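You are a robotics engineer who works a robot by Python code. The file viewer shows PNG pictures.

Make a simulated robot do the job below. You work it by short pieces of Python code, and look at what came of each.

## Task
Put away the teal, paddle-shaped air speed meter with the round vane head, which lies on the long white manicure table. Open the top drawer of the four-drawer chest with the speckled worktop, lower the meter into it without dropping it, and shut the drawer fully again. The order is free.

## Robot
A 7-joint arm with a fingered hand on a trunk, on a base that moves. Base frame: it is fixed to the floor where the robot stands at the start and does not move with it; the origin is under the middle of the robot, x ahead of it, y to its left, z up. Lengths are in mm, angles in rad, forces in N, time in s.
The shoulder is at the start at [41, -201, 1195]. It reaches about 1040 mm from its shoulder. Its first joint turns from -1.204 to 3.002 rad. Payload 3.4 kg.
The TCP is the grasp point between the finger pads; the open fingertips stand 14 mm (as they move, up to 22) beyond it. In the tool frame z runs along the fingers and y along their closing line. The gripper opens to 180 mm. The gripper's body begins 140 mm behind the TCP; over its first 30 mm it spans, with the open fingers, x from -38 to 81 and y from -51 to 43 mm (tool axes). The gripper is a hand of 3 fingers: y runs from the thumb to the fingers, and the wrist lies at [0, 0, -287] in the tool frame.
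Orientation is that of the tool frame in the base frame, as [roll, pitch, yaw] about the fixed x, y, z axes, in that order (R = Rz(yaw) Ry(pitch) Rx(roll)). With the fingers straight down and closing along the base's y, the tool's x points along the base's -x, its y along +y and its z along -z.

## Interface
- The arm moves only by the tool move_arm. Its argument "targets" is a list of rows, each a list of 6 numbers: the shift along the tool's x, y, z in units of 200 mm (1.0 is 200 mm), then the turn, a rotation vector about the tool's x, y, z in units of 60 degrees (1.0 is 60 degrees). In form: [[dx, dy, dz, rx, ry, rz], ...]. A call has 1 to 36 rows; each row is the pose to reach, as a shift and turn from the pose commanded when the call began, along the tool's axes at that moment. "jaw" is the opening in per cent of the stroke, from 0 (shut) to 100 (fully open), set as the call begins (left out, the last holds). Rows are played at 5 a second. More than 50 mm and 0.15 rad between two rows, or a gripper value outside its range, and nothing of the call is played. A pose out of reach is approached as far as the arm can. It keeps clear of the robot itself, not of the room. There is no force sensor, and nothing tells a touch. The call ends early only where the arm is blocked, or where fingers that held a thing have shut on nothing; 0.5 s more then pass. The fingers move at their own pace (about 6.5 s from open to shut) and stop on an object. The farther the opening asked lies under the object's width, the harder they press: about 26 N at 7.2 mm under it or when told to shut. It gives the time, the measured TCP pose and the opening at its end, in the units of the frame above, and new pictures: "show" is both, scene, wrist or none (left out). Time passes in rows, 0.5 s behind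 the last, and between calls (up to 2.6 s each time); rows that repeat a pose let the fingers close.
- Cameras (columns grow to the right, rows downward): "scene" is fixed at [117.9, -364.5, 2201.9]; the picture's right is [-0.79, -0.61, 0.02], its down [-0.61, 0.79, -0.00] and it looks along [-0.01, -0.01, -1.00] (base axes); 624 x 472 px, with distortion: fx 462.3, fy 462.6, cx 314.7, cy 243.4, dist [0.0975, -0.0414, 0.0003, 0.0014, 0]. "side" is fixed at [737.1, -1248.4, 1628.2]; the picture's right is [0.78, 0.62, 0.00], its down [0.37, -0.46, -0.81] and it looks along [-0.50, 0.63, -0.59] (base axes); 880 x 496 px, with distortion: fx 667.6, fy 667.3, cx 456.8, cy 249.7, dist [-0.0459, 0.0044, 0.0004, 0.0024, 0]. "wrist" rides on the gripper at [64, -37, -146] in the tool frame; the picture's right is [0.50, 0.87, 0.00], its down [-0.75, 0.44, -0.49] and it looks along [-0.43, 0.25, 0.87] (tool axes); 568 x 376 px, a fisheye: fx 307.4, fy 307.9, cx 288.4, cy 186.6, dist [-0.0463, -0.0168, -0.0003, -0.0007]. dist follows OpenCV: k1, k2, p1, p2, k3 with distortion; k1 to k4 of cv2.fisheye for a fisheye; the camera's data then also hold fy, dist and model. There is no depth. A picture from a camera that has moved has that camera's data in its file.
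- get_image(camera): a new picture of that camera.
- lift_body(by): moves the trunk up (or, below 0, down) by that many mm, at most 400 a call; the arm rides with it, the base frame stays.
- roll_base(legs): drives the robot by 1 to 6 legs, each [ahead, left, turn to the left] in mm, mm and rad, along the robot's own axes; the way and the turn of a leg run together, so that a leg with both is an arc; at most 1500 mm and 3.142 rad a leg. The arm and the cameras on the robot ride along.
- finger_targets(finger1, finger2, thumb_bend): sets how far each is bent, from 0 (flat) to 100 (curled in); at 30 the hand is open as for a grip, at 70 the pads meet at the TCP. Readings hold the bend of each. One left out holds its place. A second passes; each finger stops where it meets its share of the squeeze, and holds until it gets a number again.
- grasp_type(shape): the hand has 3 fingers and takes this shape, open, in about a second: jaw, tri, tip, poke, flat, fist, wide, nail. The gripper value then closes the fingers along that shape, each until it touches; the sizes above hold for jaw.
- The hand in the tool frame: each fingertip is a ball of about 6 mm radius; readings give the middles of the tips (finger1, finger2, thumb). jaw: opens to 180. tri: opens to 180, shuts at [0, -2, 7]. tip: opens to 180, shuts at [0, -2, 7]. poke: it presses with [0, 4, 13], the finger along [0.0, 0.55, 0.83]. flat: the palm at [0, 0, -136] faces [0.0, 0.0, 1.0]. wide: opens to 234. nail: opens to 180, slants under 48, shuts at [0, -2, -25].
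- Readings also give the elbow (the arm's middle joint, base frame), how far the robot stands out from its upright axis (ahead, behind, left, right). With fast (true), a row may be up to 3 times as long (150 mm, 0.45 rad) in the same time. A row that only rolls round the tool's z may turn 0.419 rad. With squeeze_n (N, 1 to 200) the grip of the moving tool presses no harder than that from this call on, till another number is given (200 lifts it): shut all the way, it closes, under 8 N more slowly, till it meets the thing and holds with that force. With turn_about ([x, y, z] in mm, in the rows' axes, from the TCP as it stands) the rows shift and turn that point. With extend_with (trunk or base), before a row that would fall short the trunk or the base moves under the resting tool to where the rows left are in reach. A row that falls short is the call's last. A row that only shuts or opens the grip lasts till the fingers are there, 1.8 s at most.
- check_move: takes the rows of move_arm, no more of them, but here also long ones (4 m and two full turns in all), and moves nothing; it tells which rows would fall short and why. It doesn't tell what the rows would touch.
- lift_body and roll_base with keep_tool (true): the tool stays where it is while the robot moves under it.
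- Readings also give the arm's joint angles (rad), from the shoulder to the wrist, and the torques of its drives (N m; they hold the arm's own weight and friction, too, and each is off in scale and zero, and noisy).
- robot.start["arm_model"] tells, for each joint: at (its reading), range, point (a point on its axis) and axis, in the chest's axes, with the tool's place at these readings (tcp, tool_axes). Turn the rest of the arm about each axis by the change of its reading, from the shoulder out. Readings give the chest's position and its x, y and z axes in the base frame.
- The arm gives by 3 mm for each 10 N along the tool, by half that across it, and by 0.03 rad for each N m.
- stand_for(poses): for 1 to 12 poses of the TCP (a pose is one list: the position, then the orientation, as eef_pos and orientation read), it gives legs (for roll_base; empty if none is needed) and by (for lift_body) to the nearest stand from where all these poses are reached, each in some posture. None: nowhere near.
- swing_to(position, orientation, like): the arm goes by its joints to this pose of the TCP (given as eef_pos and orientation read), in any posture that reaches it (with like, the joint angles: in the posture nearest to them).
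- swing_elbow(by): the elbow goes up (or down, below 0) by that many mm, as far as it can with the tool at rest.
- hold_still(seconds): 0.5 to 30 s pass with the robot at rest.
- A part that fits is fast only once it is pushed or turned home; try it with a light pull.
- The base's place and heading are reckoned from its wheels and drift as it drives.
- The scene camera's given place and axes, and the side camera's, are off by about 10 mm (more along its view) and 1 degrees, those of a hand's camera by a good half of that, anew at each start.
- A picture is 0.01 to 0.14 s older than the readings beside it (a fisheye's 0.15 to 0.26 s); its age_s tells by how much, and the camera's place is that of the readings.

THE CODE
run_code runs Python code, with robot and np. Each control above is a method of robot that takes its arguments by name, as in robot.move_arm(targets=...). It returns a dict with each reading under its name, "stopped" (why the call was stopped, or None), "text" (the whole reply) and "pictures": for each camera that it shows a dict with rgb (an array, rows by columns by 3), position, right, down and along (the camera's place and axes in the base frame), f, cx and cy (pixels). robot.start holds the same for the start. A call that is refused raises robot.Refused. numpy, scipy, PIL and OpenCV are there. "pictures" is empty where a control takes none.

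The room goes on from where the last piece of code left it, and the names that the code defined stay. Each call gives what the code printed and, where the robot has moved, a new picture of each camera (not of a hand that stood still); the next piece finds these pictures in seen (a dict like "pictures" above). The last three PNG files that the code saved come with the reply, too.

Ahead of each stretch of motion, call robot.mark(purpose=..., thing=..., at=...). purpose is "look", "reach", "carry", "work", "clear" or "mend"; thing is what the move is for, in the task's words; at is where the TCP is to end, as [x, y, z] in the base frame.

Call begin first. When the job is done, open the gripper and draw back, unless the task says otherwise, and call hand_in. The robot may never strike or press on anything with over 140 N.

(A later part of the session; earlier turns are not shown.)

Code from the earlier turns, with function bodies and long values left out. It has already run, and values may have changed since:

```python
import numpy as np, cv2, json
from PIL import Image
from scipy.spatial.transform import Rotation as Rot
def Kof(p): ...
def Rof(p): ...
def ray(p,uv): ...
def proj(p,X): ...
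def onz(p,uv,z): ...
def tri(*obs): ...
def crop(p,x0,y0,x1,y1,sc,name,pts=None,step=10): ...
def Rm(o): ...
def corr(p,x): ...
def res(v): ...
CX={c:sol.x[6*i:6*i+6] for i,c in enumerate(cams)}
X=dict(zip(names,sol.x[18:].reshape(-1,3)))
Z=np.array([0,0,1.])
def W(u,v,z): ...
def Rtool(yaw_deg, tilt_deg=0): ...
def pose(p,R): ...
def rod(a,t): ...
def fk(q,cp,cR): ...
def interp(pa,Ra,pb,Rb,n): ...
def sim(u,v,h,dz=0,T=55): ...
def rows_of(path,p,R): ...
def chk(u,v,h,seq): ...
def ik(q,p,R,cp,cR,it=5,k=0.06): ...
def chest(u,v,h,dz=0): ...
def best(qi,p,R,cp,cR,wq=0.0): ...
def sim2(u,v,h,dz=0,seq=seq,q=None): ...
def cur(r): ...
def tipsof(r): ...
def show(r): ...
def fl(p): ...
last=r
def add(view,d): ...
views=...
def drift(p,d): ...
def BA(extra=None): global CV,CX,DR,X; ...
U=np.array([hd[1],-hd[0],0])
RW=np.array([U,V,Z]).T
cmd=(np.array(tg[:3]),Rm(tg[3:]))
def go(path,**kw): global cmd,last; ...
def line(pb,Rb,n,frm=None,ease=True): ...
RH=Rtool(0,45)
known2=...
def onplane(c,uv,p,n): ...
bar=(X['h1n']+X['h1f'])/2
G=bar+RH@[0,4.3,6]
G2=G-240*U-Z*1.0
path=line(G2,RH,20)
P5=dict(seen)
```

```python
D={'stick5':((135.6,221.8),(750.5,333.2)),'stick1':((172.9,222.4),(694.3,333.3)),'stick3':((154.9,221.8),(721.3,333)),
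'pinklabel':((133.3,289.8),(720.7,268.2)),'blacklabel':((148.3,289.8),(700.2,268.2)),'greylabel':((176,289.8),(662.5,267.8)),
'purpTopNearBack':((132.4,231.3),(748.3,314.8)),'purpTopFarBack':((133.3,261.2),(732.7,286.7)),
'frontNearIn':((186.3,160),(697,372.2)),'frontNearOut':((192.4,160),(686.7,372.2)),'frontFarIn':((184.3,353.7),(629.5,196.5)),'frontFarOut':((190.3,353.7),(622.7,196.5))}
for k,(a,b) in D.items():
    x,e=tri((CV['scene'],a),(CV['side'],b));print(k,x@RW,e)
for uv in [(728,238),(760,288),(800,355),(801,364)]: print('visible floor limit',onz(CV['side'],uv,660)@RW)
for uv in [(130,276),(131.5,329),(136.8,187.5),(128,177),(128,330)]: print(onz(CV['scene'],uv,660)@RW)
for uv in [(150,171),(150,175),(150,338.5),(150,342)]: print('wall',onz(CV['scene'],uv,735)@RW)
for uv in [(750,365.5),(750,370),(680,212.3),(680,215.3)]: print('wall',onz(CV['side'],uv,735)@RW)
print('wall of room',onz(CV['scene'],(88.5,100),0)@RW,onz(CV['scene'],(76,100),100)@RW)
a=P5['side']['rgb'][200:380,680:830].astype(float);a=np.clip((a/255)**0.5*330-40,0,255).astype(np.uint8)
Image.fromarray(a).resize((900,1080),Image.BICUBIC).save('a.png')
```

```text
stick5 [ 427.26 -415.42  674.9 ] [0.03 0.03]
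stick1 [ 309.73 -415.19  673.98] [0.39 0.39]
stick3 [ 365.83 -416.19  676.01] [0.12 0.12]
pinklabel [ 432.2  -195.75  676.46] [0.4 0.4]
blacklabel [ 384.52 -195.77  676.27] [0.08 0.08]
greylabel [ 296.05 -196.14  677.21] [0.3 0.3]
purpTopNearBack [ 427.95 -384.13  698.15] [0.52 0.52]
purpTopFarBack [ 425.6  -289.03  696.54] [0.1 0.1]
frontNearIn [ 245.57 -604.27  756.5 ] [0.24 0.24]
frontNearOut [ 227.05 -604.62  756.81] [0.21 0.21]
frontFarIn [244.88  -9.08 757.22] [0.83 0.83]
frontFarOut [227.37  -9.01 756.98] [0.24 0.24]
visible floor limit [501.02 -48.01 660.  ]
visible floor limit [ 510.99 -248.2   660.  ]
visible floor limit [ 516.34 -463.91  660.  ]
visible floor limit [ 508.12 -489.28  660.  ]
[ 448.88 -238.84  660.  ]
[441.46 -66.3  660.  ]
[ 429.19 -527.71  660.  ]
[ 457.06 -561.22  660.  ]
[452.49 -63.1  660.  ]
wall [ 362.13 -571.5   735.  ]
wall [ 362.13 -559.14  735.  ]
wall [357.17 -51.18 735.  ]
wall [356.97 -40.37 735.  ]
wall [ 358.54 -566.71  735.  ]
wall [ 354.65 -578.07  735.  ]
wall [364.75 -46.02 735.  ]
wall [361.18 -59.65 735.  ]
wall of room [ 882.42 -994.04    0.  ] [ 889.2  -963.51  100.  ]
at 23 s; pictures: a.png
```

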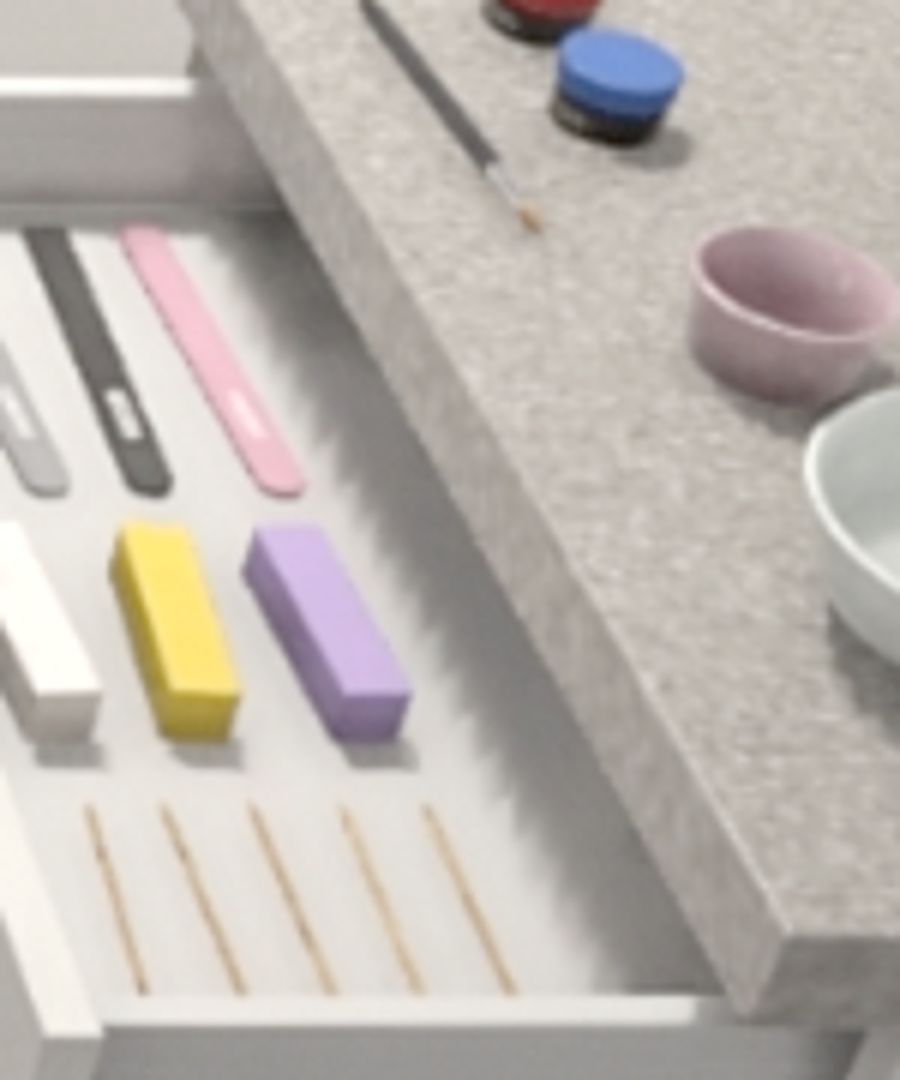

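```python
print(robot.check_move(targets=rows_of(line(G2-105*U,RH,5),*cmd))['text'])
robot.mark(purpose='work',thing='top drawer (pull it open as far as the free floor)',at=fl(G2-105*U))
for i in range(7):
    r=go(line(cmd[0]-15*U,RH,2,ease=False))
    lag=(cur(r)[0]-cmd[0])@U
    if lag>4.5 or r['stopped'] or r['grip_width']>8: print('stop',lag);break
```

```text
every row is in reach
fingertips at the last pose, as now bent (base frame): [[256.0, -185.0, 693.0], [260.0, -190.0, 693.0], [253.0, -191.0, 688.0]]
t 23.7 stopped None tcpW [ 180.82 -305.36  694.2 ] grip 4.1 bend [71.0, 71.0, 69.0]
 tips [[3.4, 1.2, 5.9], [-3.5, 0.4, 6.1], [0.2, -6.0, 5.3]]
 q [0.565, 0.693, -1.337, 2.08, 0.283, -0.794, 0.504] tau [16.44, 3.44, 7.47, 11.8, -1.92, 1.17, -0.13] elbowW [-384.05 -346.11  922.3 ] chest [-132.5, -54.1, 1196.0]
 err [ 1.98 -0.62 -1.63] [ 0.11 -0.24 -0.23]
t 24.5 stopped None tcpW [ 166.62 -305.47  693.7 ] grip 4.1 bend [71.0, 71.0, 69.0]
 tips [[2.6, 2.4, 7.4], [-2.8, 1.9, 5.9], [0.2, -6.0, 5.3]]
 q [0.543, 0.73, -1.332, 2.107, 0.272, -0.778, 0.504] tau [15.19, 4.49, 6.36, 11.85, -1.76, 1.0, -0.07] elbowW [-396.13 -346.07  923.3 ] chest [-132.7, -54.3, 1196.0]
 err [ 2.78 -0.74 -2.13] [ 0.11 -0.36 -0.23]
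t 25.3 stopped None tcpW [ 150.7  -306.05  695.9 ] grip 4.1 bend [71.0, 71.0, 69.0]
 tips [[3.8, 1.0, 6.4], [-3.2, 1.1, 5.4], [0.2, -6.0, 5.3]]
 q [0.522, 0.766, -1.326, 2.135, 0.262, -0.766, 0.506] tau [15.19, 4.49, 6.55, 12.55, -2.01, 1.32, -0.04] elbowW [-413.98 -343.71  929.7 ] chest [-132.7, -54.4, 1196.0]
 err [ 1.86 -1.32  0.07] [ 0.23 -0.36 -0.23]
t 26.0 stopped None tcpW [ 136.74 -304.85  695.4 ] grip 4.1 bend [71.0, 71.0, 69.0]
 tips [[3.8, 1.0, 6.4], [-3.2, 1.1, 5.4], [0.2, -6.0, 5.3]]
 q [0.501, 0.803, -1.321, 2.155, 0.25, -0.749, 0.508] tau [14.31, 4.7, 6.71, 11.84, -2.01, 1.18, -0.04] elbowW [-428.46 -341.37  934.8 ] chest [-132.9, -54.4, 1196.0]
 err [ 2.9  -0.11 -0.43] [ 0.11 -0.36 -0.23]
t 26.9 stopped None tcpW [ 119.92 -305.63  695.3 ] grip 4.1 bend [71.0, 71.0, 69.0]
 tips [[3.9, 1.2, 5.4], [-3.4, 2.4, 6.5], [0.2, -6.0, 5.3]]
 q [0.475, 0.843, -1.314, 2.182, 0.236, -0.731, 0.51] tau [12.35, 5.85, 5.5, 12.33, -1.52, 1.18, -0.09] elbowW [-443.42 -341.17  941.4 ] chest [-132.4, -55.5, 1196.5]
 err [ 1.08 -0.89 -0.53] [ 0.11 -0.36 -0.23]
t 27.7 stopped None tcpW [ 109.08 -304.77  694.1 ] grip 4.1 bend [71.0, 71.0, 69.0]
 tips [[3.9, 1.2, 5.4], [-3.4, 2.4, 6.5], [0.1, -5.9, 5.3]]
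 q [0.457, 0.874, -1.309, 2.197, 0.225, -0.71, 0.511] tau [11.13, 8.43, 5.18, 11.23, -1.41, 0.33, 0.02] elbowW [-452.62 -337.78  944.9 ] chest [-132.2, -55.1, 1195.6]
 err [ 5.24 -0.03 -1.73] [ 0.11 -0.47 -0.06]
stop 5.2408826514020035
at 28 s; pictures: scene, wrist, side
```

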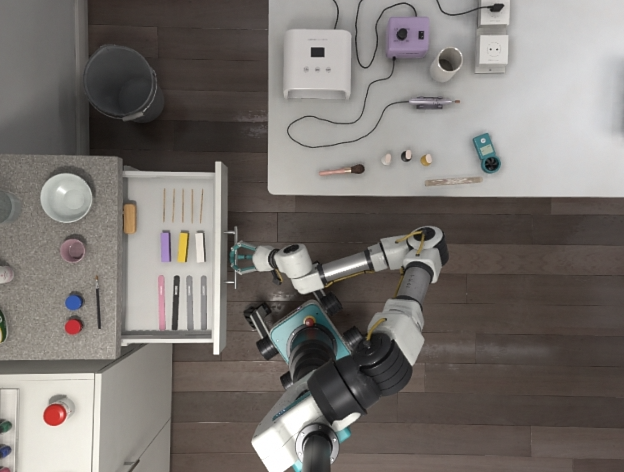

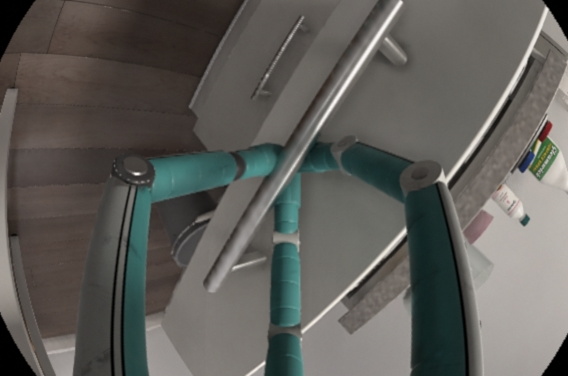

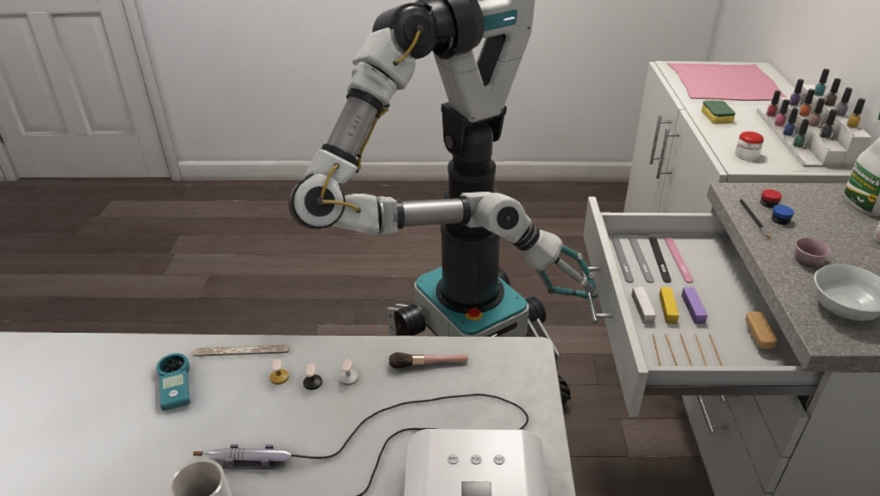

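```python
P6=dict(seen);r6=last
def outline(c,ang,z):
    a=np.radians(ang);d=np.array([np.cos(a),np.sin(a)]);n=np.array([-d[1],d[0]]);c=np.array(c,float)
    pts=[c+26.5*np.array([np.cos(t),np.sin(t)]) for t in np.linspace(0,2*np.pi,16,endpoint=False)]+[c+d*s_+n*w for s_ in(20,45,70,96) for w in(-23,23)]
    return np.array([W(x,y,z) for x,y in pts])
o=outline((378,-268),0,673)
crop(P6['scene'],105,180,225,345,6,'a.png',pts=proj(CV['scene'],o))
q=dict(P6['side']);q['rgb']=np.clip((q['rgb']/255.)**0.5*330-50,0,255).astype(np.uint8)
crop(q,620,195,820,385,6,'b.png',step=20,pts=proj(CV['side'],o))
for uv in [(728,238),(760,288),(800,355)]: print('visible floor limit',onz(CV['side'],uv,673)@RW)
from scipy.interpolate import CubicSpline
def spline(wps,n,start=None):
    # wps: (u,v,z,yaw,tilt); smooth, eased path through them
    w=np.array(wps,float);d=np.r_[0,np.cumsum(np.linalg.norm(np.diff(w*[1,1,1,2,2],axis=0),axis=1))]
    from scipy.interpolate import PchipInterpolator
    cs=PchipInterpolator(d,w);t=(np.arange(n)+.5)/n
    v=np.minimum(1,np.minimum(t,1-t)/0.25);sd=np.cumsum(v);sd=sd/sd[-1]*d[-1]
    return [(W(*x[:3]),Rtool(x[3],x[4])) for x in cs(sd)]
def steps(path,frm=None):
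    pp=[frm or cmd]+path
    return max(np.linalg.norm(b[0]-a[0]) for a,b in zip(pp,pp[1:])),max(np.linalg.norm(Rot.from_matrix(a[1].T@b[1]).as_rotvec()) for a,b in zip(pp,pp[1:]))
wp=[(108,-304.7,695.8,0,45),(72,-308,735,0,44),(10,-375,820,-8,28),(-110,-500,868,-20,10),(-350,-590,875,-42,0),(-630,-603,862,-65,0),(-690,-603,835,-68,0)]
path=spline(wp,30);print(steps(path))
print(robot.check_move(targets=rows_of(path,*cmd))['text'])
full=path[2::3]+[(W(-690,-603,765),Rtool(-68)),(W(-680,-603,850),Rtool(-68)),(W(-150,-560,870),Rtool(-30)),(W(310,-268,850),Rtool(0)),(W(320,-268,735),Rtool(0)),(W(378,-268,730),Rtool(0)),(W(378,-268,688),Rtool(0))]
print(robot.check_move(targets=rows_of(full,*cmd))['text'])
```

```text
visible floor limit [491.94 -66.72 673.  ]
visible floor limit [ 501.78 -264.2   673.  ]
visible floor limit [ 507.06 -477.01  673.  ]
(np.float64(44.62951534542849), np.float64(0.11762858169757187))
every row is in reach
fingertips at the last pose, as now bent (base frame): [[-188.0, -895.0, 829.0], [-191.0, -900.0, 829.0], [-196.0, -894.0, 830.0]]
every row is in reach
fingertips at the last pose, as now bent (base frame): [[463.0, 15.0, 682.0], [467.0, 11.0, 682.0], [459.0, 9.0, 683.0]]
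at 28 s; pictures: scene, wrist, side, a.png, b.png
```

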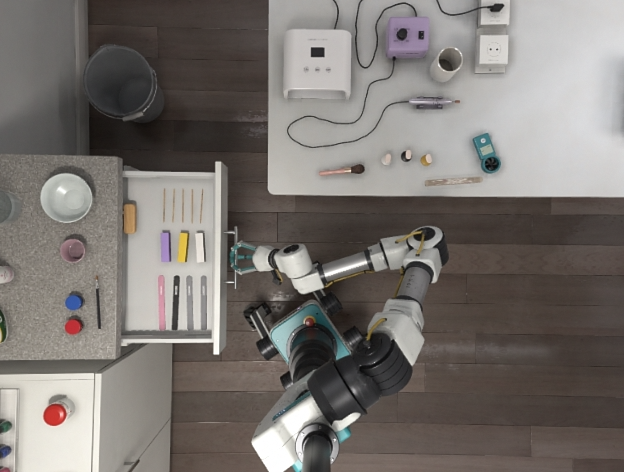

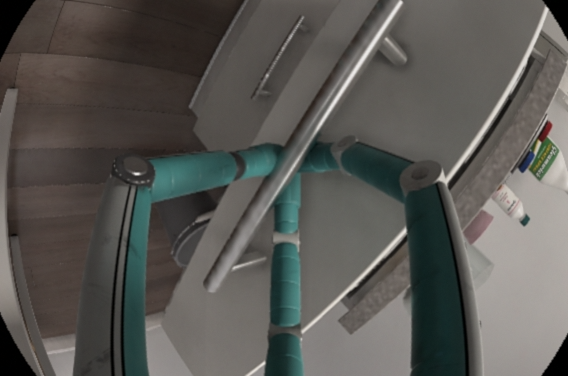

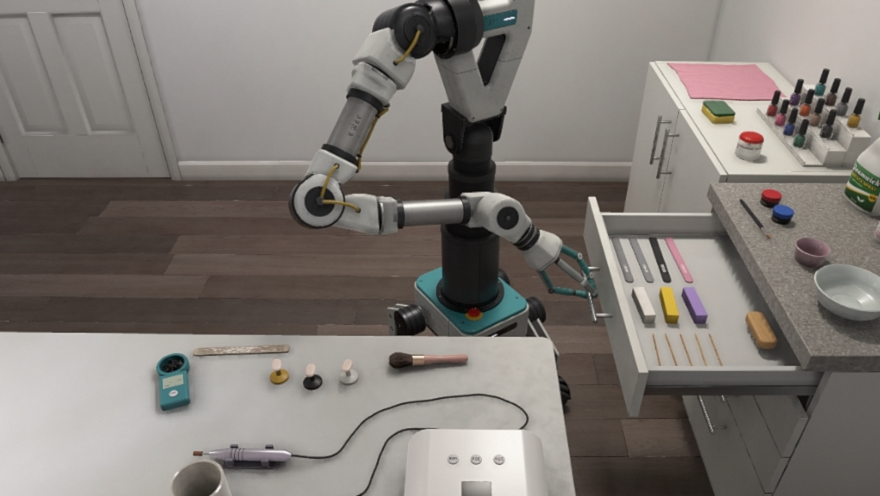

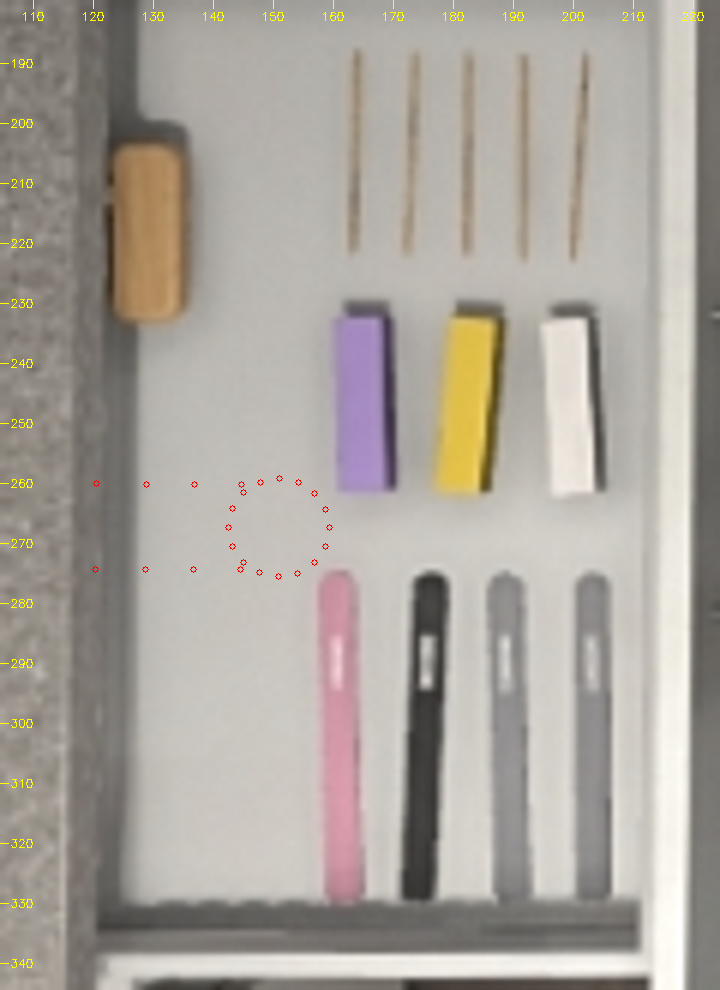

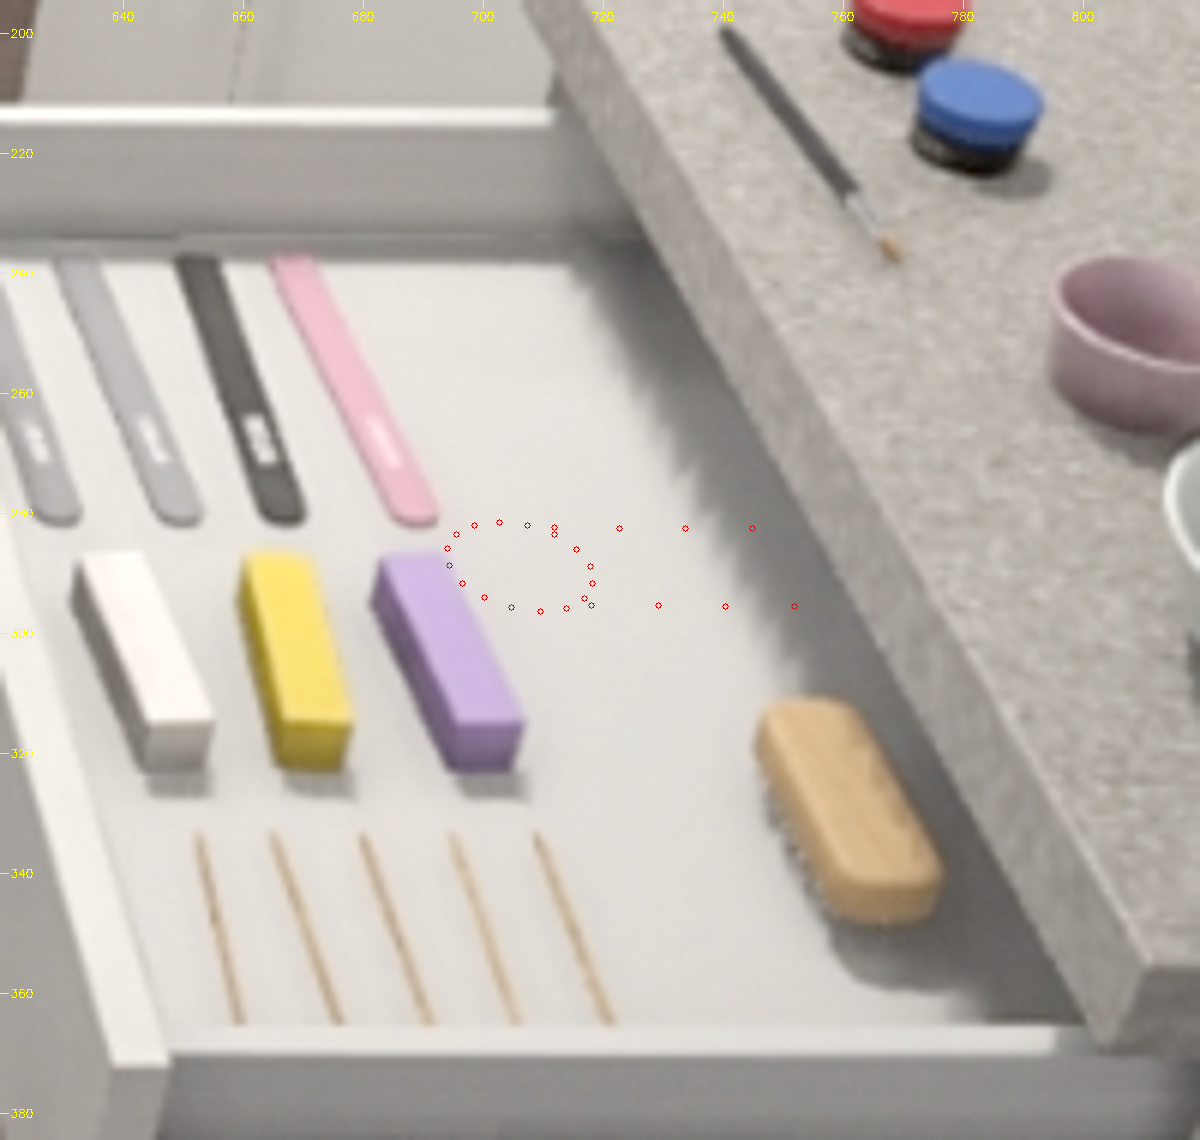

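```python
robot.mark(purpose='clear',thing='handle of the top drawer',at=fl(W(*wp[0][:3])))
r=go([(W(*wp[0][:3]),RH)],jaw=24)
if r['grip_width']>35 and not r['stopped']:
    robot.mark(purpose='reach',thing='air speed meter',at=fl(path[-1][0]))
    r=go(path,jaw=44)
```

```text
t 29.4 stopped None tcpW [ 107.76 -304.53  696.4 ] grip 42.5 bend [61.0, 61.0, 60.0]
 tips [[24.6, 13.9, 6.7], [-23.7, 13.8, 8.2], [0.5, -27.5, 7.4]]
 q [0.461, 0.871, -1.311, 2.201, 0.23, -0.723, 0.511] tau [11.41, 5.58, 4.27, 9.06, -1.22, 0.55, -0.07] elbowW [-451.6  -338.92  948.6 ] chest [-133.9, -55.7, 1194.9]
 err [-0.24  0.17  0.6 ] [ 0.23 -0.18 -0.12]
t 37.9 stopped None tcpW [-690.32 -602.93  834.9 ] grip 78.7 bend [52.0, 53.0, 52.0]
 tips [[40.4, 23.5, 6.7], [-38.8, 23.2, 8.5], [-0.8, -45.5, 7.1]]
 q [2.075, 1.918, -1.984, 1.445, 1.421, -1.548, -0.216] tau [2.1, -8.6, 8.26, 2.5, -1.0, 0.01, -0.09] elbowW [-645.99 -234.34 1139.  ] chest [-136.2, -59.1, 1195.7]
 err [-0.32  0.07 -0.1 ] [0.04 0.14 0.1 ]
at 38 s; pictures: scene, wrist, side
```

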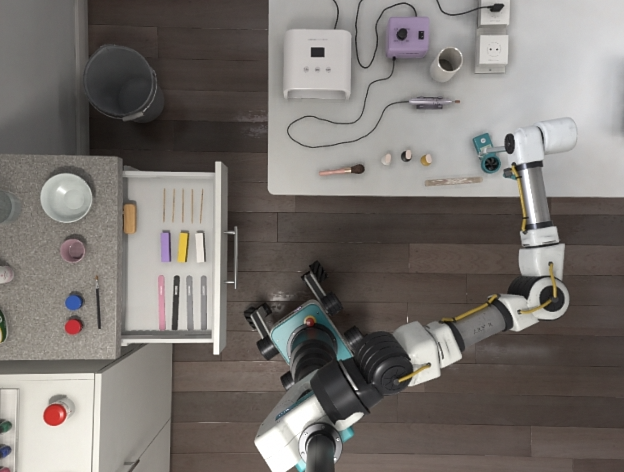

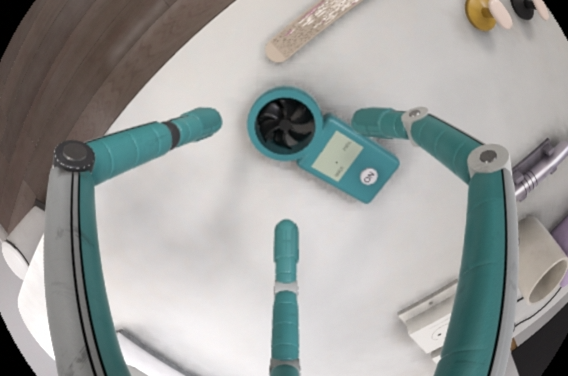

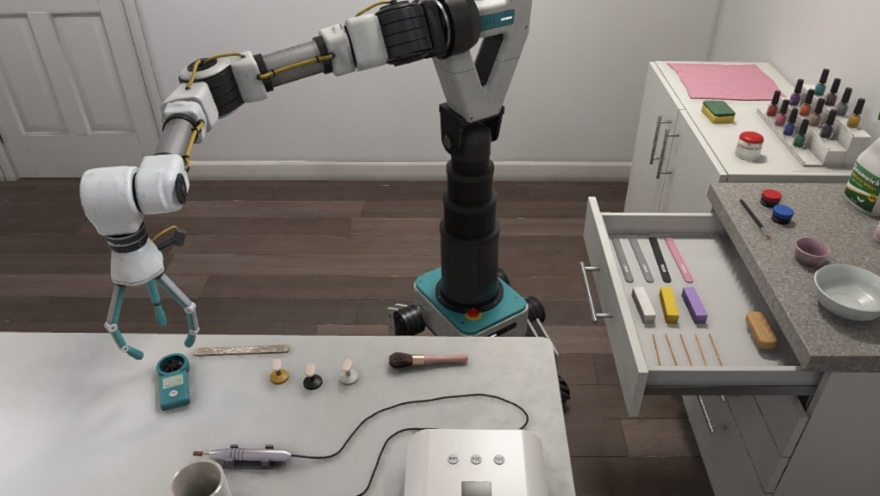

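```python
P7=dict(seen);r7=last;t7=tipsof(r7)
cw=corr(P7['wrist'],CX['wrist'])
km=['mbtn','mvane','ms1','ms2','ms3','ms4','f1','n1','n2']
print(dict(zip(km,proj(cw,[X[k] for k in km]).round(1).tolist())))
crop(P7['wrist'],190,20,420,250,5,'a.png',pts=proj(cw,[X[k] for k in km]+list(t7)),step=20)
crop(P7['side'],110,300,220,420,9,'b.png',pts=proj(CV['side'],t7))
crop(P7['scene'],460,120,530,190,12,'c.png',pts=proj(CV['scene'],t7))
```

```text
{'mbtn': [369.7, 172.9], 'mvane': [286.0, 122.7], 'ms1': [363.7, 143.7], 'ms2': [339.9, 178.3], 'ms3': [313.1, 163.1], 'ms4': [337.1, 126.7], 'f1': [270.7, 54.7], 'n1': [500.6, 11.6], 'n2': [540.5, 4.9]}
at 38 s; pictures: a.png, b.png, c.png
```

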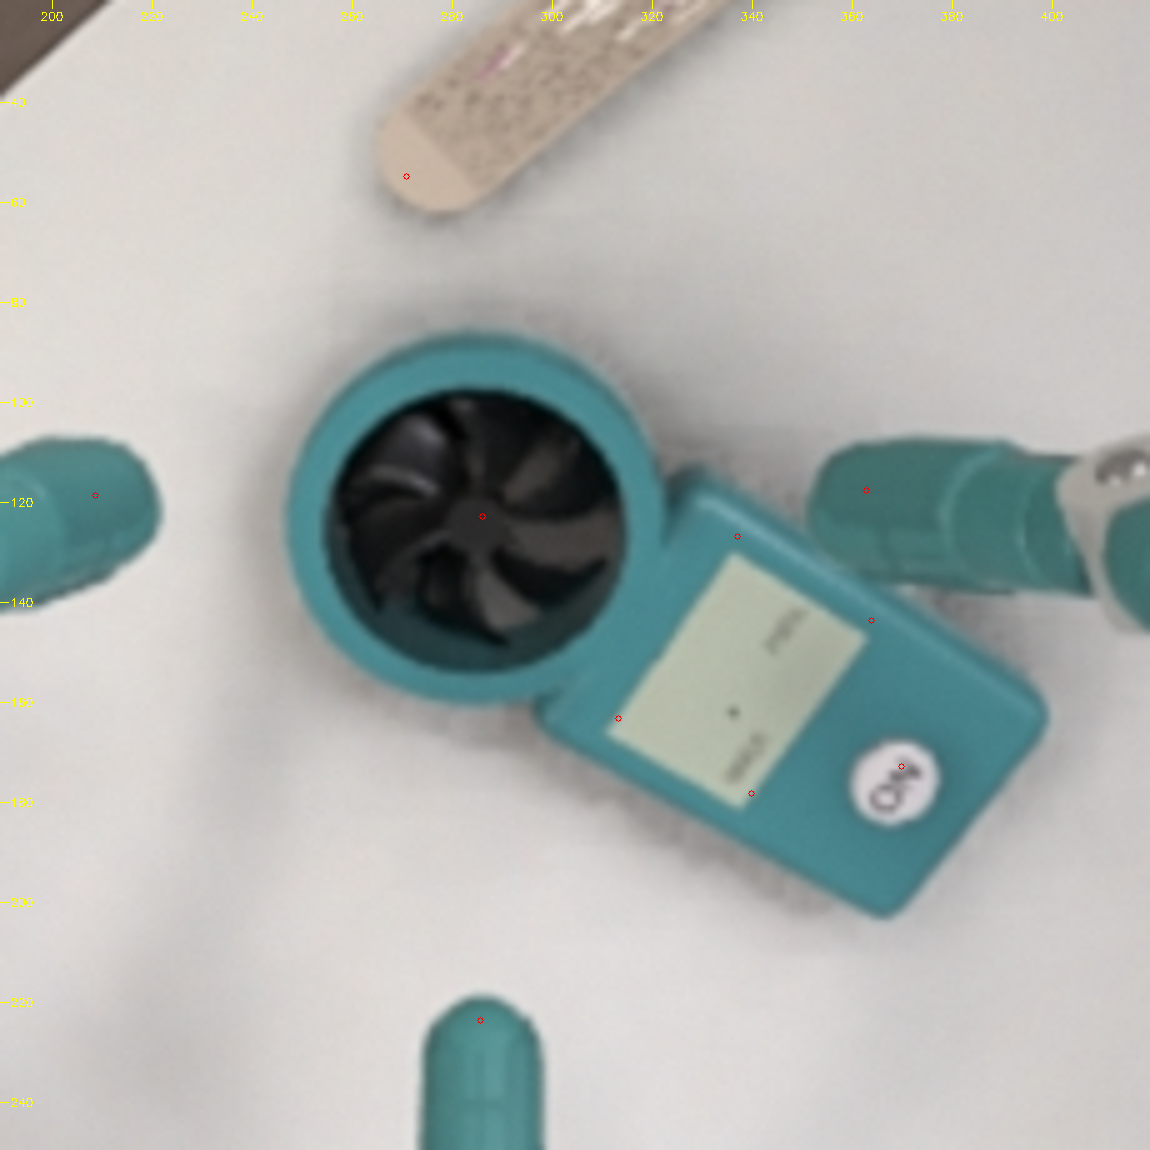

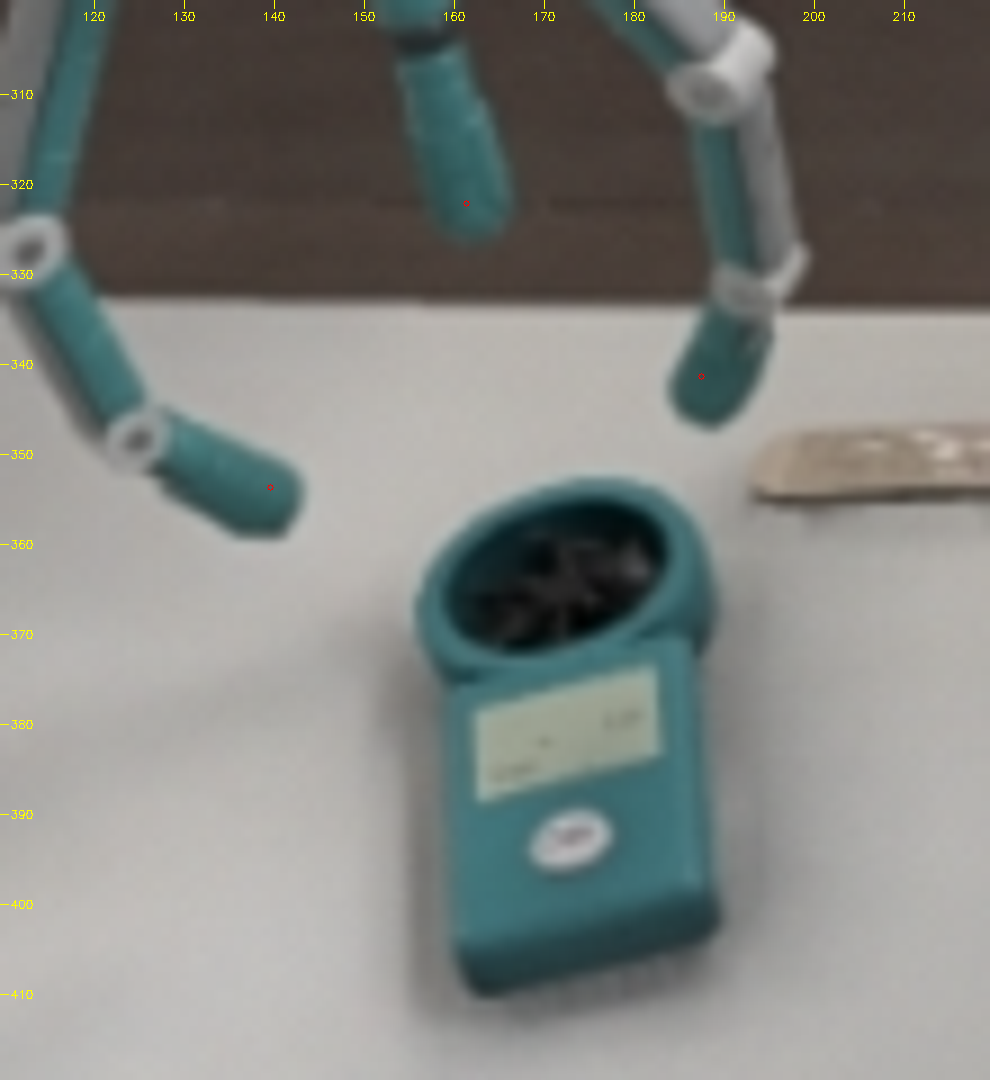

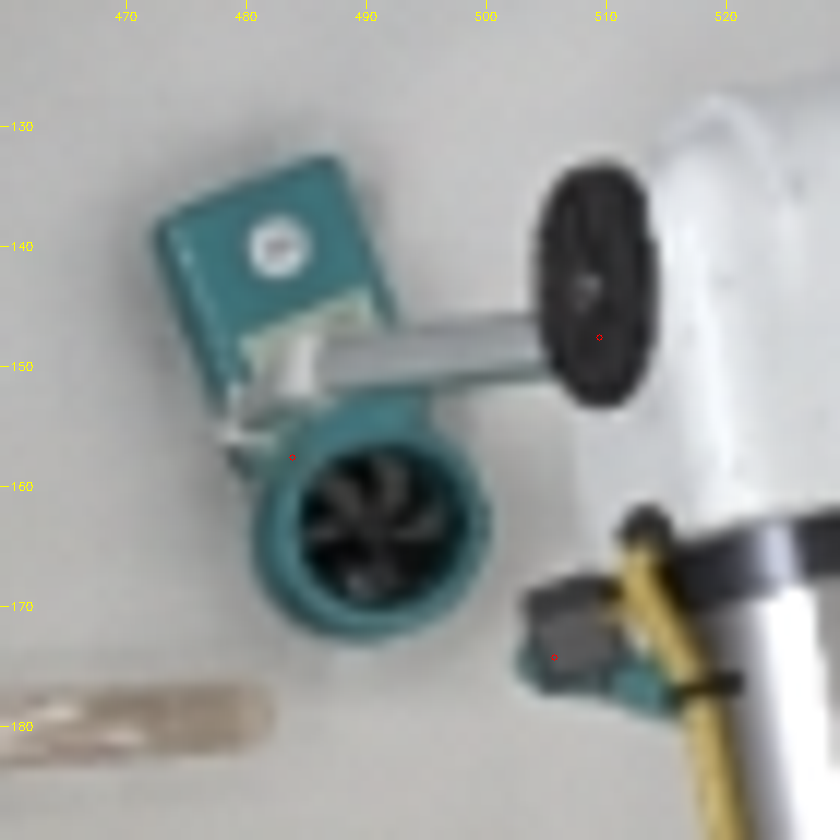

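```python
add('w7',dict(mbtn=(368.5,176.2),mvane=(284.5,125.8),ms1=(363.5,146.7),ms2=(337.7,181.4),ms3=(310.8,166.2),ms4=(336.7,129.9),f1=(268.2,57.7)))
views['w7']=(P7['wrist'],'wrist',0)
known2+=[('w7',t7[0],(363.5,122),2,0),('w7',t7[1],(286.2,230),2.5,0),('w7',t7[2],(209,121.5),2,0),('side',t7[0],(188.3,342.5),1,0),('side',t7[1],(138.7,354.8),1,0),('side',t7[2],(162,322),1,0)]
BA()
for k in km+['f2','h1n','wtn','wtf','wtnb']: print(k,X[k]@RW)
ax=(X['ms1']+X['ms2']-X['ms3']-X['ms4'])@RW;ax2=(X['mbtn']-X['mvane'])@RW
yaw=np.degrees(np.arctan2(ax2[1],ax2[0]));print('yaw',np.degrees(np.arctan2(ax[1],ax[0])),yaw)
RM=Rtool(yaw);hc=X['mvane'];zt=X['ms1'][2]
for uv in [(246.5,124),(258,151),(284,160.7),(322.5,124),(296.5,163),(366,203),(399,163),(329,117)]: print(uv,RM.T@(onz(CV['w7'],uv,zt-3)-hc))
# thickness: lower edge of the body's end seen by side camera
e=onz(CV['w7'],(383,184),zt-2)
print('end',RM.T@(e-hc),'bottom',onplane(CV['side'],(176,407.3),e-1.0*RM[:,1],RM[:,1])@RW)
for k,(a,b) in D.items():
    x,e=tri((CV['scene'],a),(CV['side'],b));print(k,x@RW,e)
```

```text
scene [-3.11  1.15  1.32] [-0.48  0.11 -0.45]
side [ 3.84 -0.65  8.87] [0.34 0.23 0.28]
wrist [1.57 3.97 3.84] [ 0.11 -0.04 -0.39]
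drift [-0.06 -3.6 ] -0.6216922817415077 cost 37.090696972311676 2.7911582069949645
mbtn [-663.26 -673.41  769.8 ]
mvane [-691.55 -602.62  767.11]
ms1 [-653.8  -650.55  768.15]
ms2 [-685.7  -663.17  768.33]
ms3 [-694.94 -639.62  768.61]
ms4 [-662.94 -627.3   768.62]
f1 [-671.47 -556.87  751.68]
n1 [-495.92 -615.55  782.27]
n2 [-433.77 -627.99  782.24]
f2 [-493.05 -543.83  751.72]
h1n [ 426.56 -404.96  697.68]
wtn [ 437.05 -603.56  797.54]
wtf [437.58  -6.62 797.45]
wtnb [ 436.14 -604.39  760.98]
yaw -68.55048565366485 -68.21592211741665
(246.5, 124) [-13.32 -24.42   1.95]
(258, 151) [-27.92  -6.82   1.95]
(284, 160.7) [-24.85  14.12   1.95]
(322.5, 124) [14.98 23.19  1.95]
(296.5, 163) [-21.61  23.3    1.95]
(366, 203) [-22.56  92.54   1.95]
(399, 163) [21.61 93.48  1.95]
(329, 117) [22.   24.3   1.95]
end [-0.29 93.22  0.95] bottom [-657.75 -688.43  750.22]
stick5 [ 427.28 -415.31  674.35] [0.04 0.04]
stick1 [ 309.62 -415.02  673.54] [0.39 0.39]
stick3 [ 365.78 -416.05  675.52] [0.11 0.11]
pinklabel [ 432.34 -195.42  675.96] [0.41 0.41]
blacklabel [ 384.61 -195.42  675.81] [0.07 0.07]
greylabel [ 296.05 -195.73  676.84] [0.29 0.29]
purpTopNearBack [ 428.   -384.    697.63] [0.51 0.51]
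purpTopFarBack [ 425.7  -288.79  696.04] [0.1 0.1]
frontNearIn [ 245.37 -604.29  756.15] [0.24 0.24]
frontNearOut [ 226.83 -604.63  756.48] [0.22 0.22]
frontFarIn [245.    -8.48 757.02] [0.82 0.82]
frontFarOut [227.47  -8.4  756.8 ] [0.23 0.23]
at 38 s; pictures: none, as the robot has not moved
```

```python
RM=Rtool(-68.3);GM=X['mvane'].copy();GM[2]=765.5
robot.mark(purpose='reach',thing='air speed meter',at=fl(GM))
r=go(line(GM,RM,7))
if not r['stopped']: r=go([cmd],jaw=0,squeeze_n=18)
```

```text
t 39.6 stopped None tcpW [-690.84 -603.29  767.2 ] grip 78.7 bend [52.0, 53.0, 52.0]
 tips [[40.4, 23.5, 6.7], [-38.8, 23.2, 8.5], [-0.8, -45.5, 7.1]]
 q [2.075, 1.887, -2.18, 1.384, 1.468, -1.358, -0.218] tau [2.47, -8.69, 7.41, 2.01, -1.0, 0.21, -0.11] elbowW [-644.36 -240.17 1140.  ] chest [-137.4, -60.0, 1195.3]
 err [ 0.71 -0.67  1.7 ] [ 0.28  0.17 -0.17]
t 41.2 stopped None tcpW [-690.64 -603.19  766.9 ] grip 49.4 bend [59.0, 59.0, 59.0]
 tips [[26.9, 16.5, 7.0], [-25.4, 14.4, 6.6], [-0.1, -29.0, 6.0]]
 q [2.075, 1.888, -2.18, 1.386, 1.468, -1.358, -0.218] tau [2.89, -8.3, 8.08, 1.88, -1.04, 0.14, -0.01] elbowW [-644.36 -240.17 1140.  ] chest [-137.4, -59.9, 1195.3]
 err [ 0.91 -0.57  1.4 ] [ 0.28  0.17 -0.17]
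at 41 s; pictures: scene, wrist, side
```

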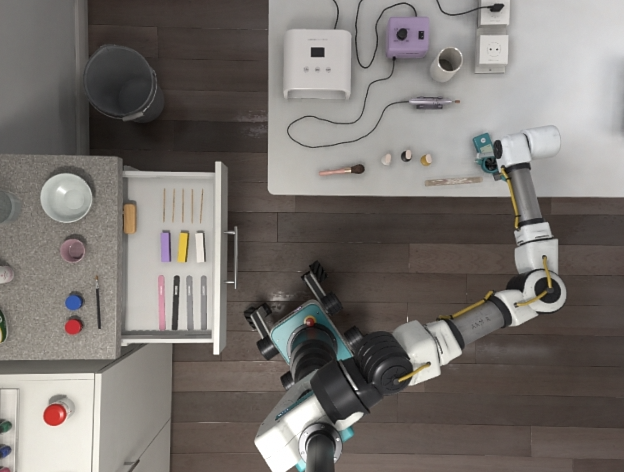

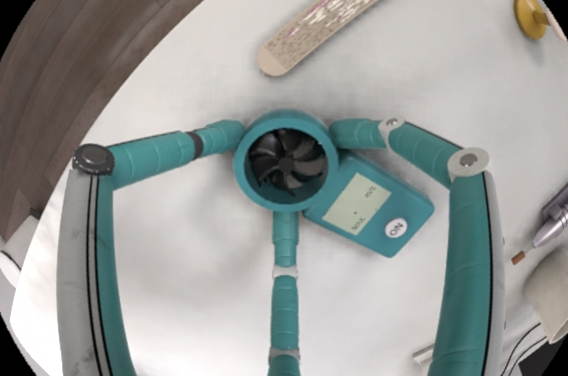

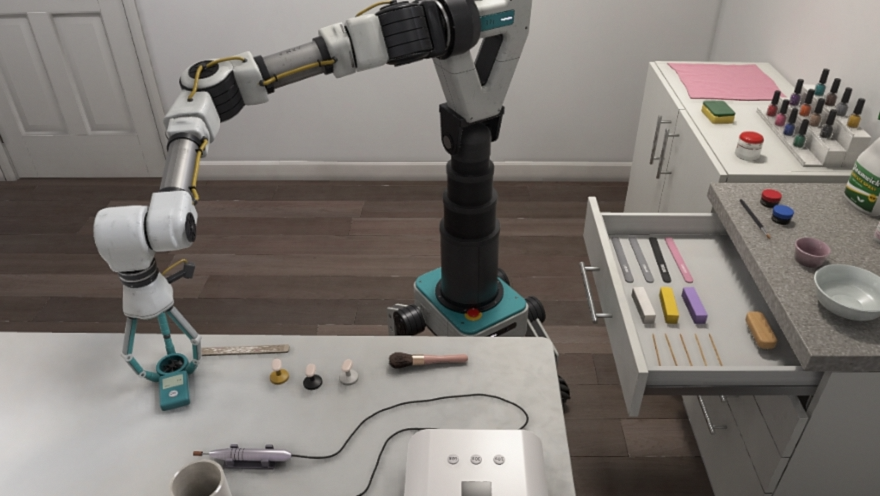

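```python
P8=dict(seen);r8=last;t8=tipsof(r8)
cw=corr(P8['wrist'],CX['wrist'])
print(dict(zip(km,proj(cw,[X[k] for k in km]).round(1).tolist())))
crop(P8['wrist'],190,40,450,280,5,'a.png',pts=proj(cw,[X[k] for k in km]+list(t8)),step=20)
crop(P8['side'],115,315,220,420,9,'b.png',pts=proj(CV['side'],t8))
print(r8['text'])
```

```text
{'mbtn': [398.4, 227.0], 'mvane': [288.8, 165.7], 'ms1': [394.6, 191.3], 'ms2': [358.7, 234.2], 'ms3': [324.3, 217.2], 'ms4': [360.7, 170.7], 'f1': [264.9, 68.2], 'n1': [558.2, 21.6], 'n2': [587.1, 17.5]}
time: 41.2
eef_pos: [-191.7, -896.7, 766.9]
orientation: [-3.136, 0.001, 1.018]
grip_width: 49.4
shape: jaw
bend: [59.0, 59.0, 59.0]
fingertips: [[26.9, 16.5, 7.0], [-25.4, 14.4, 6.6], [-0.1, -29.0, 6.0]]
joint angles: [2.075, 1.888, -2.18, 1.386, 1.468, -1.358, -0.218]
joint torques: [2.89, -8.3, 8.08, 1.88, -1.04, 0.14, -0.01]
elbow: [-372.1, -578.3, 1140.0]
joints allow a turn about the tool's z of: [3.142, -2.618]
trunk travel left (down, up): [-302.0, 240.0]
robot x, y, heading: [-153.7, -44.9, -0.319]
stands out: [311.0, 289.0, 260.0, 897.0]
chest position: [-137.4, -59.9, 1195.3]
chest axes: [[0.9473, -0.3122, -0.0713], [0.3135, 0.9496, 0.0073], [0.0654, -0.0293, 0.9974]]
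at 41 s; pictures: a.png, b.png
```

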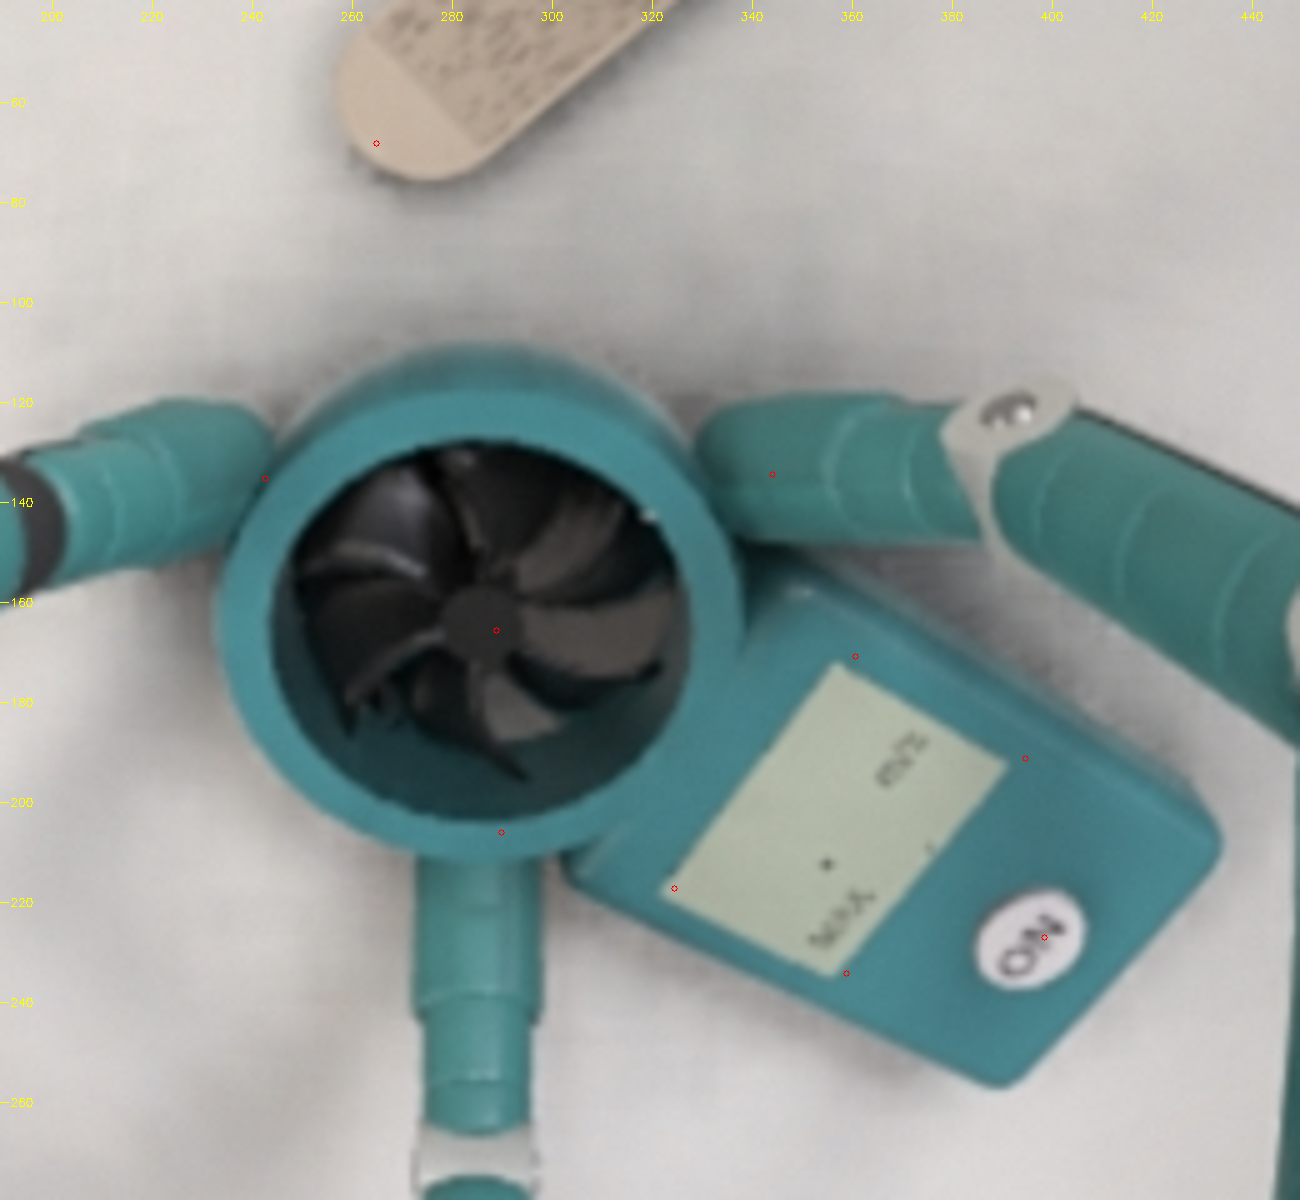

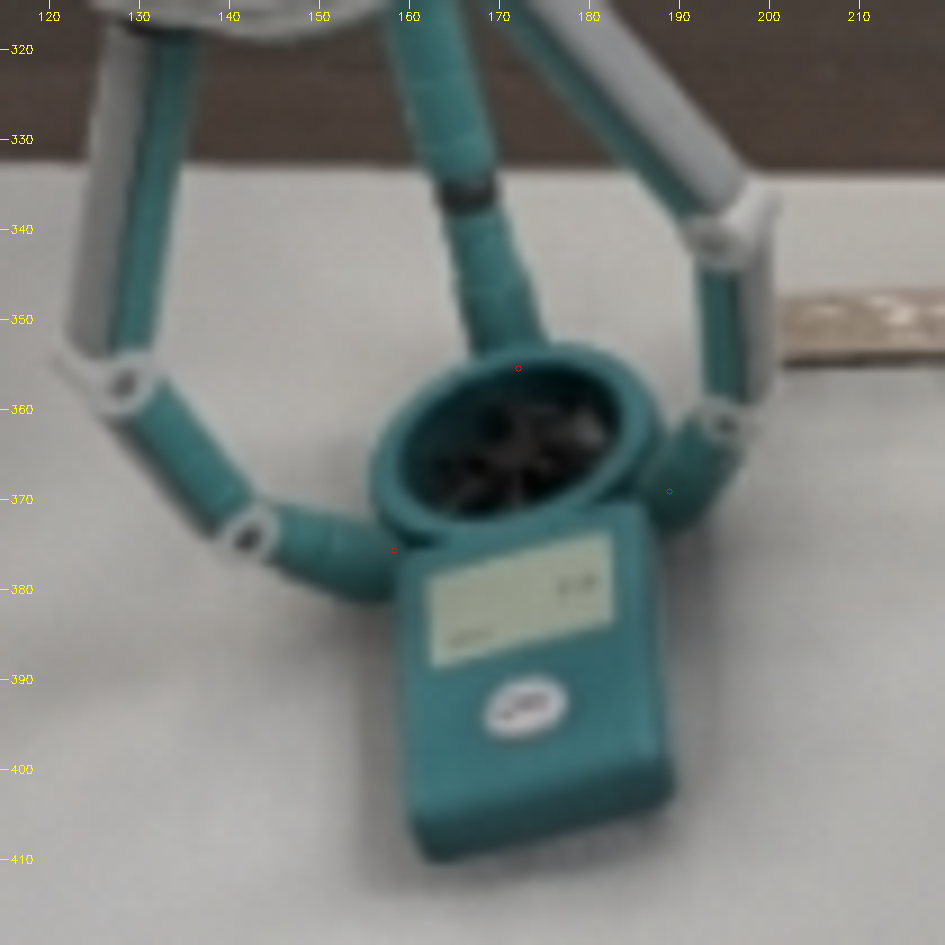

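```python
p,R=cur(r8)
rad=R@np.array([-.866,.5,0]);nn=np.cross(rad,R[:,2])
for uv in [(125.5,355.5),(141,374)]:
    x=onplane(CV['side'],uv,p,nn)-p;print('finger2 joint r,z',x@rad,x@R[:,2])
robot.mark(purpose='carry',thing='air speed meter',at=fl(W(378,-268,690)))
r=go(line(GM+Z*40,RM,5))
```

```text
finger2 joint r,z 67.09342888803239 -73.02996370456087
finger2 joint r,z 55.253877860706666 -19.14668100670759
t 42.8 stopped None tcpW [-692.42 -602.73  805.4 ] grip 49.9 bend [59.0, 59.0, 59.0]
 tips [[26.9, 16.5, 7.0], [-25.4, 14.4, 6.6], [-0.1, -29.0, 6.0]]
 q [2.084, 1.911, -2.065, 1.421, 1.431, -1.478, -0.215] tau [2.19, -9.44, 8.19, 2.18, -0.88, 0.09, -0.16] elbowW [-643.21 -234.29 1139.1 ] chest [-136.9, -57.4, 1194.3]
 err [-0.87 -0.11 -0.1 ] [ 0.28  0.17 -0.17]
at 43 s; pictures: scene, wrist, side
```

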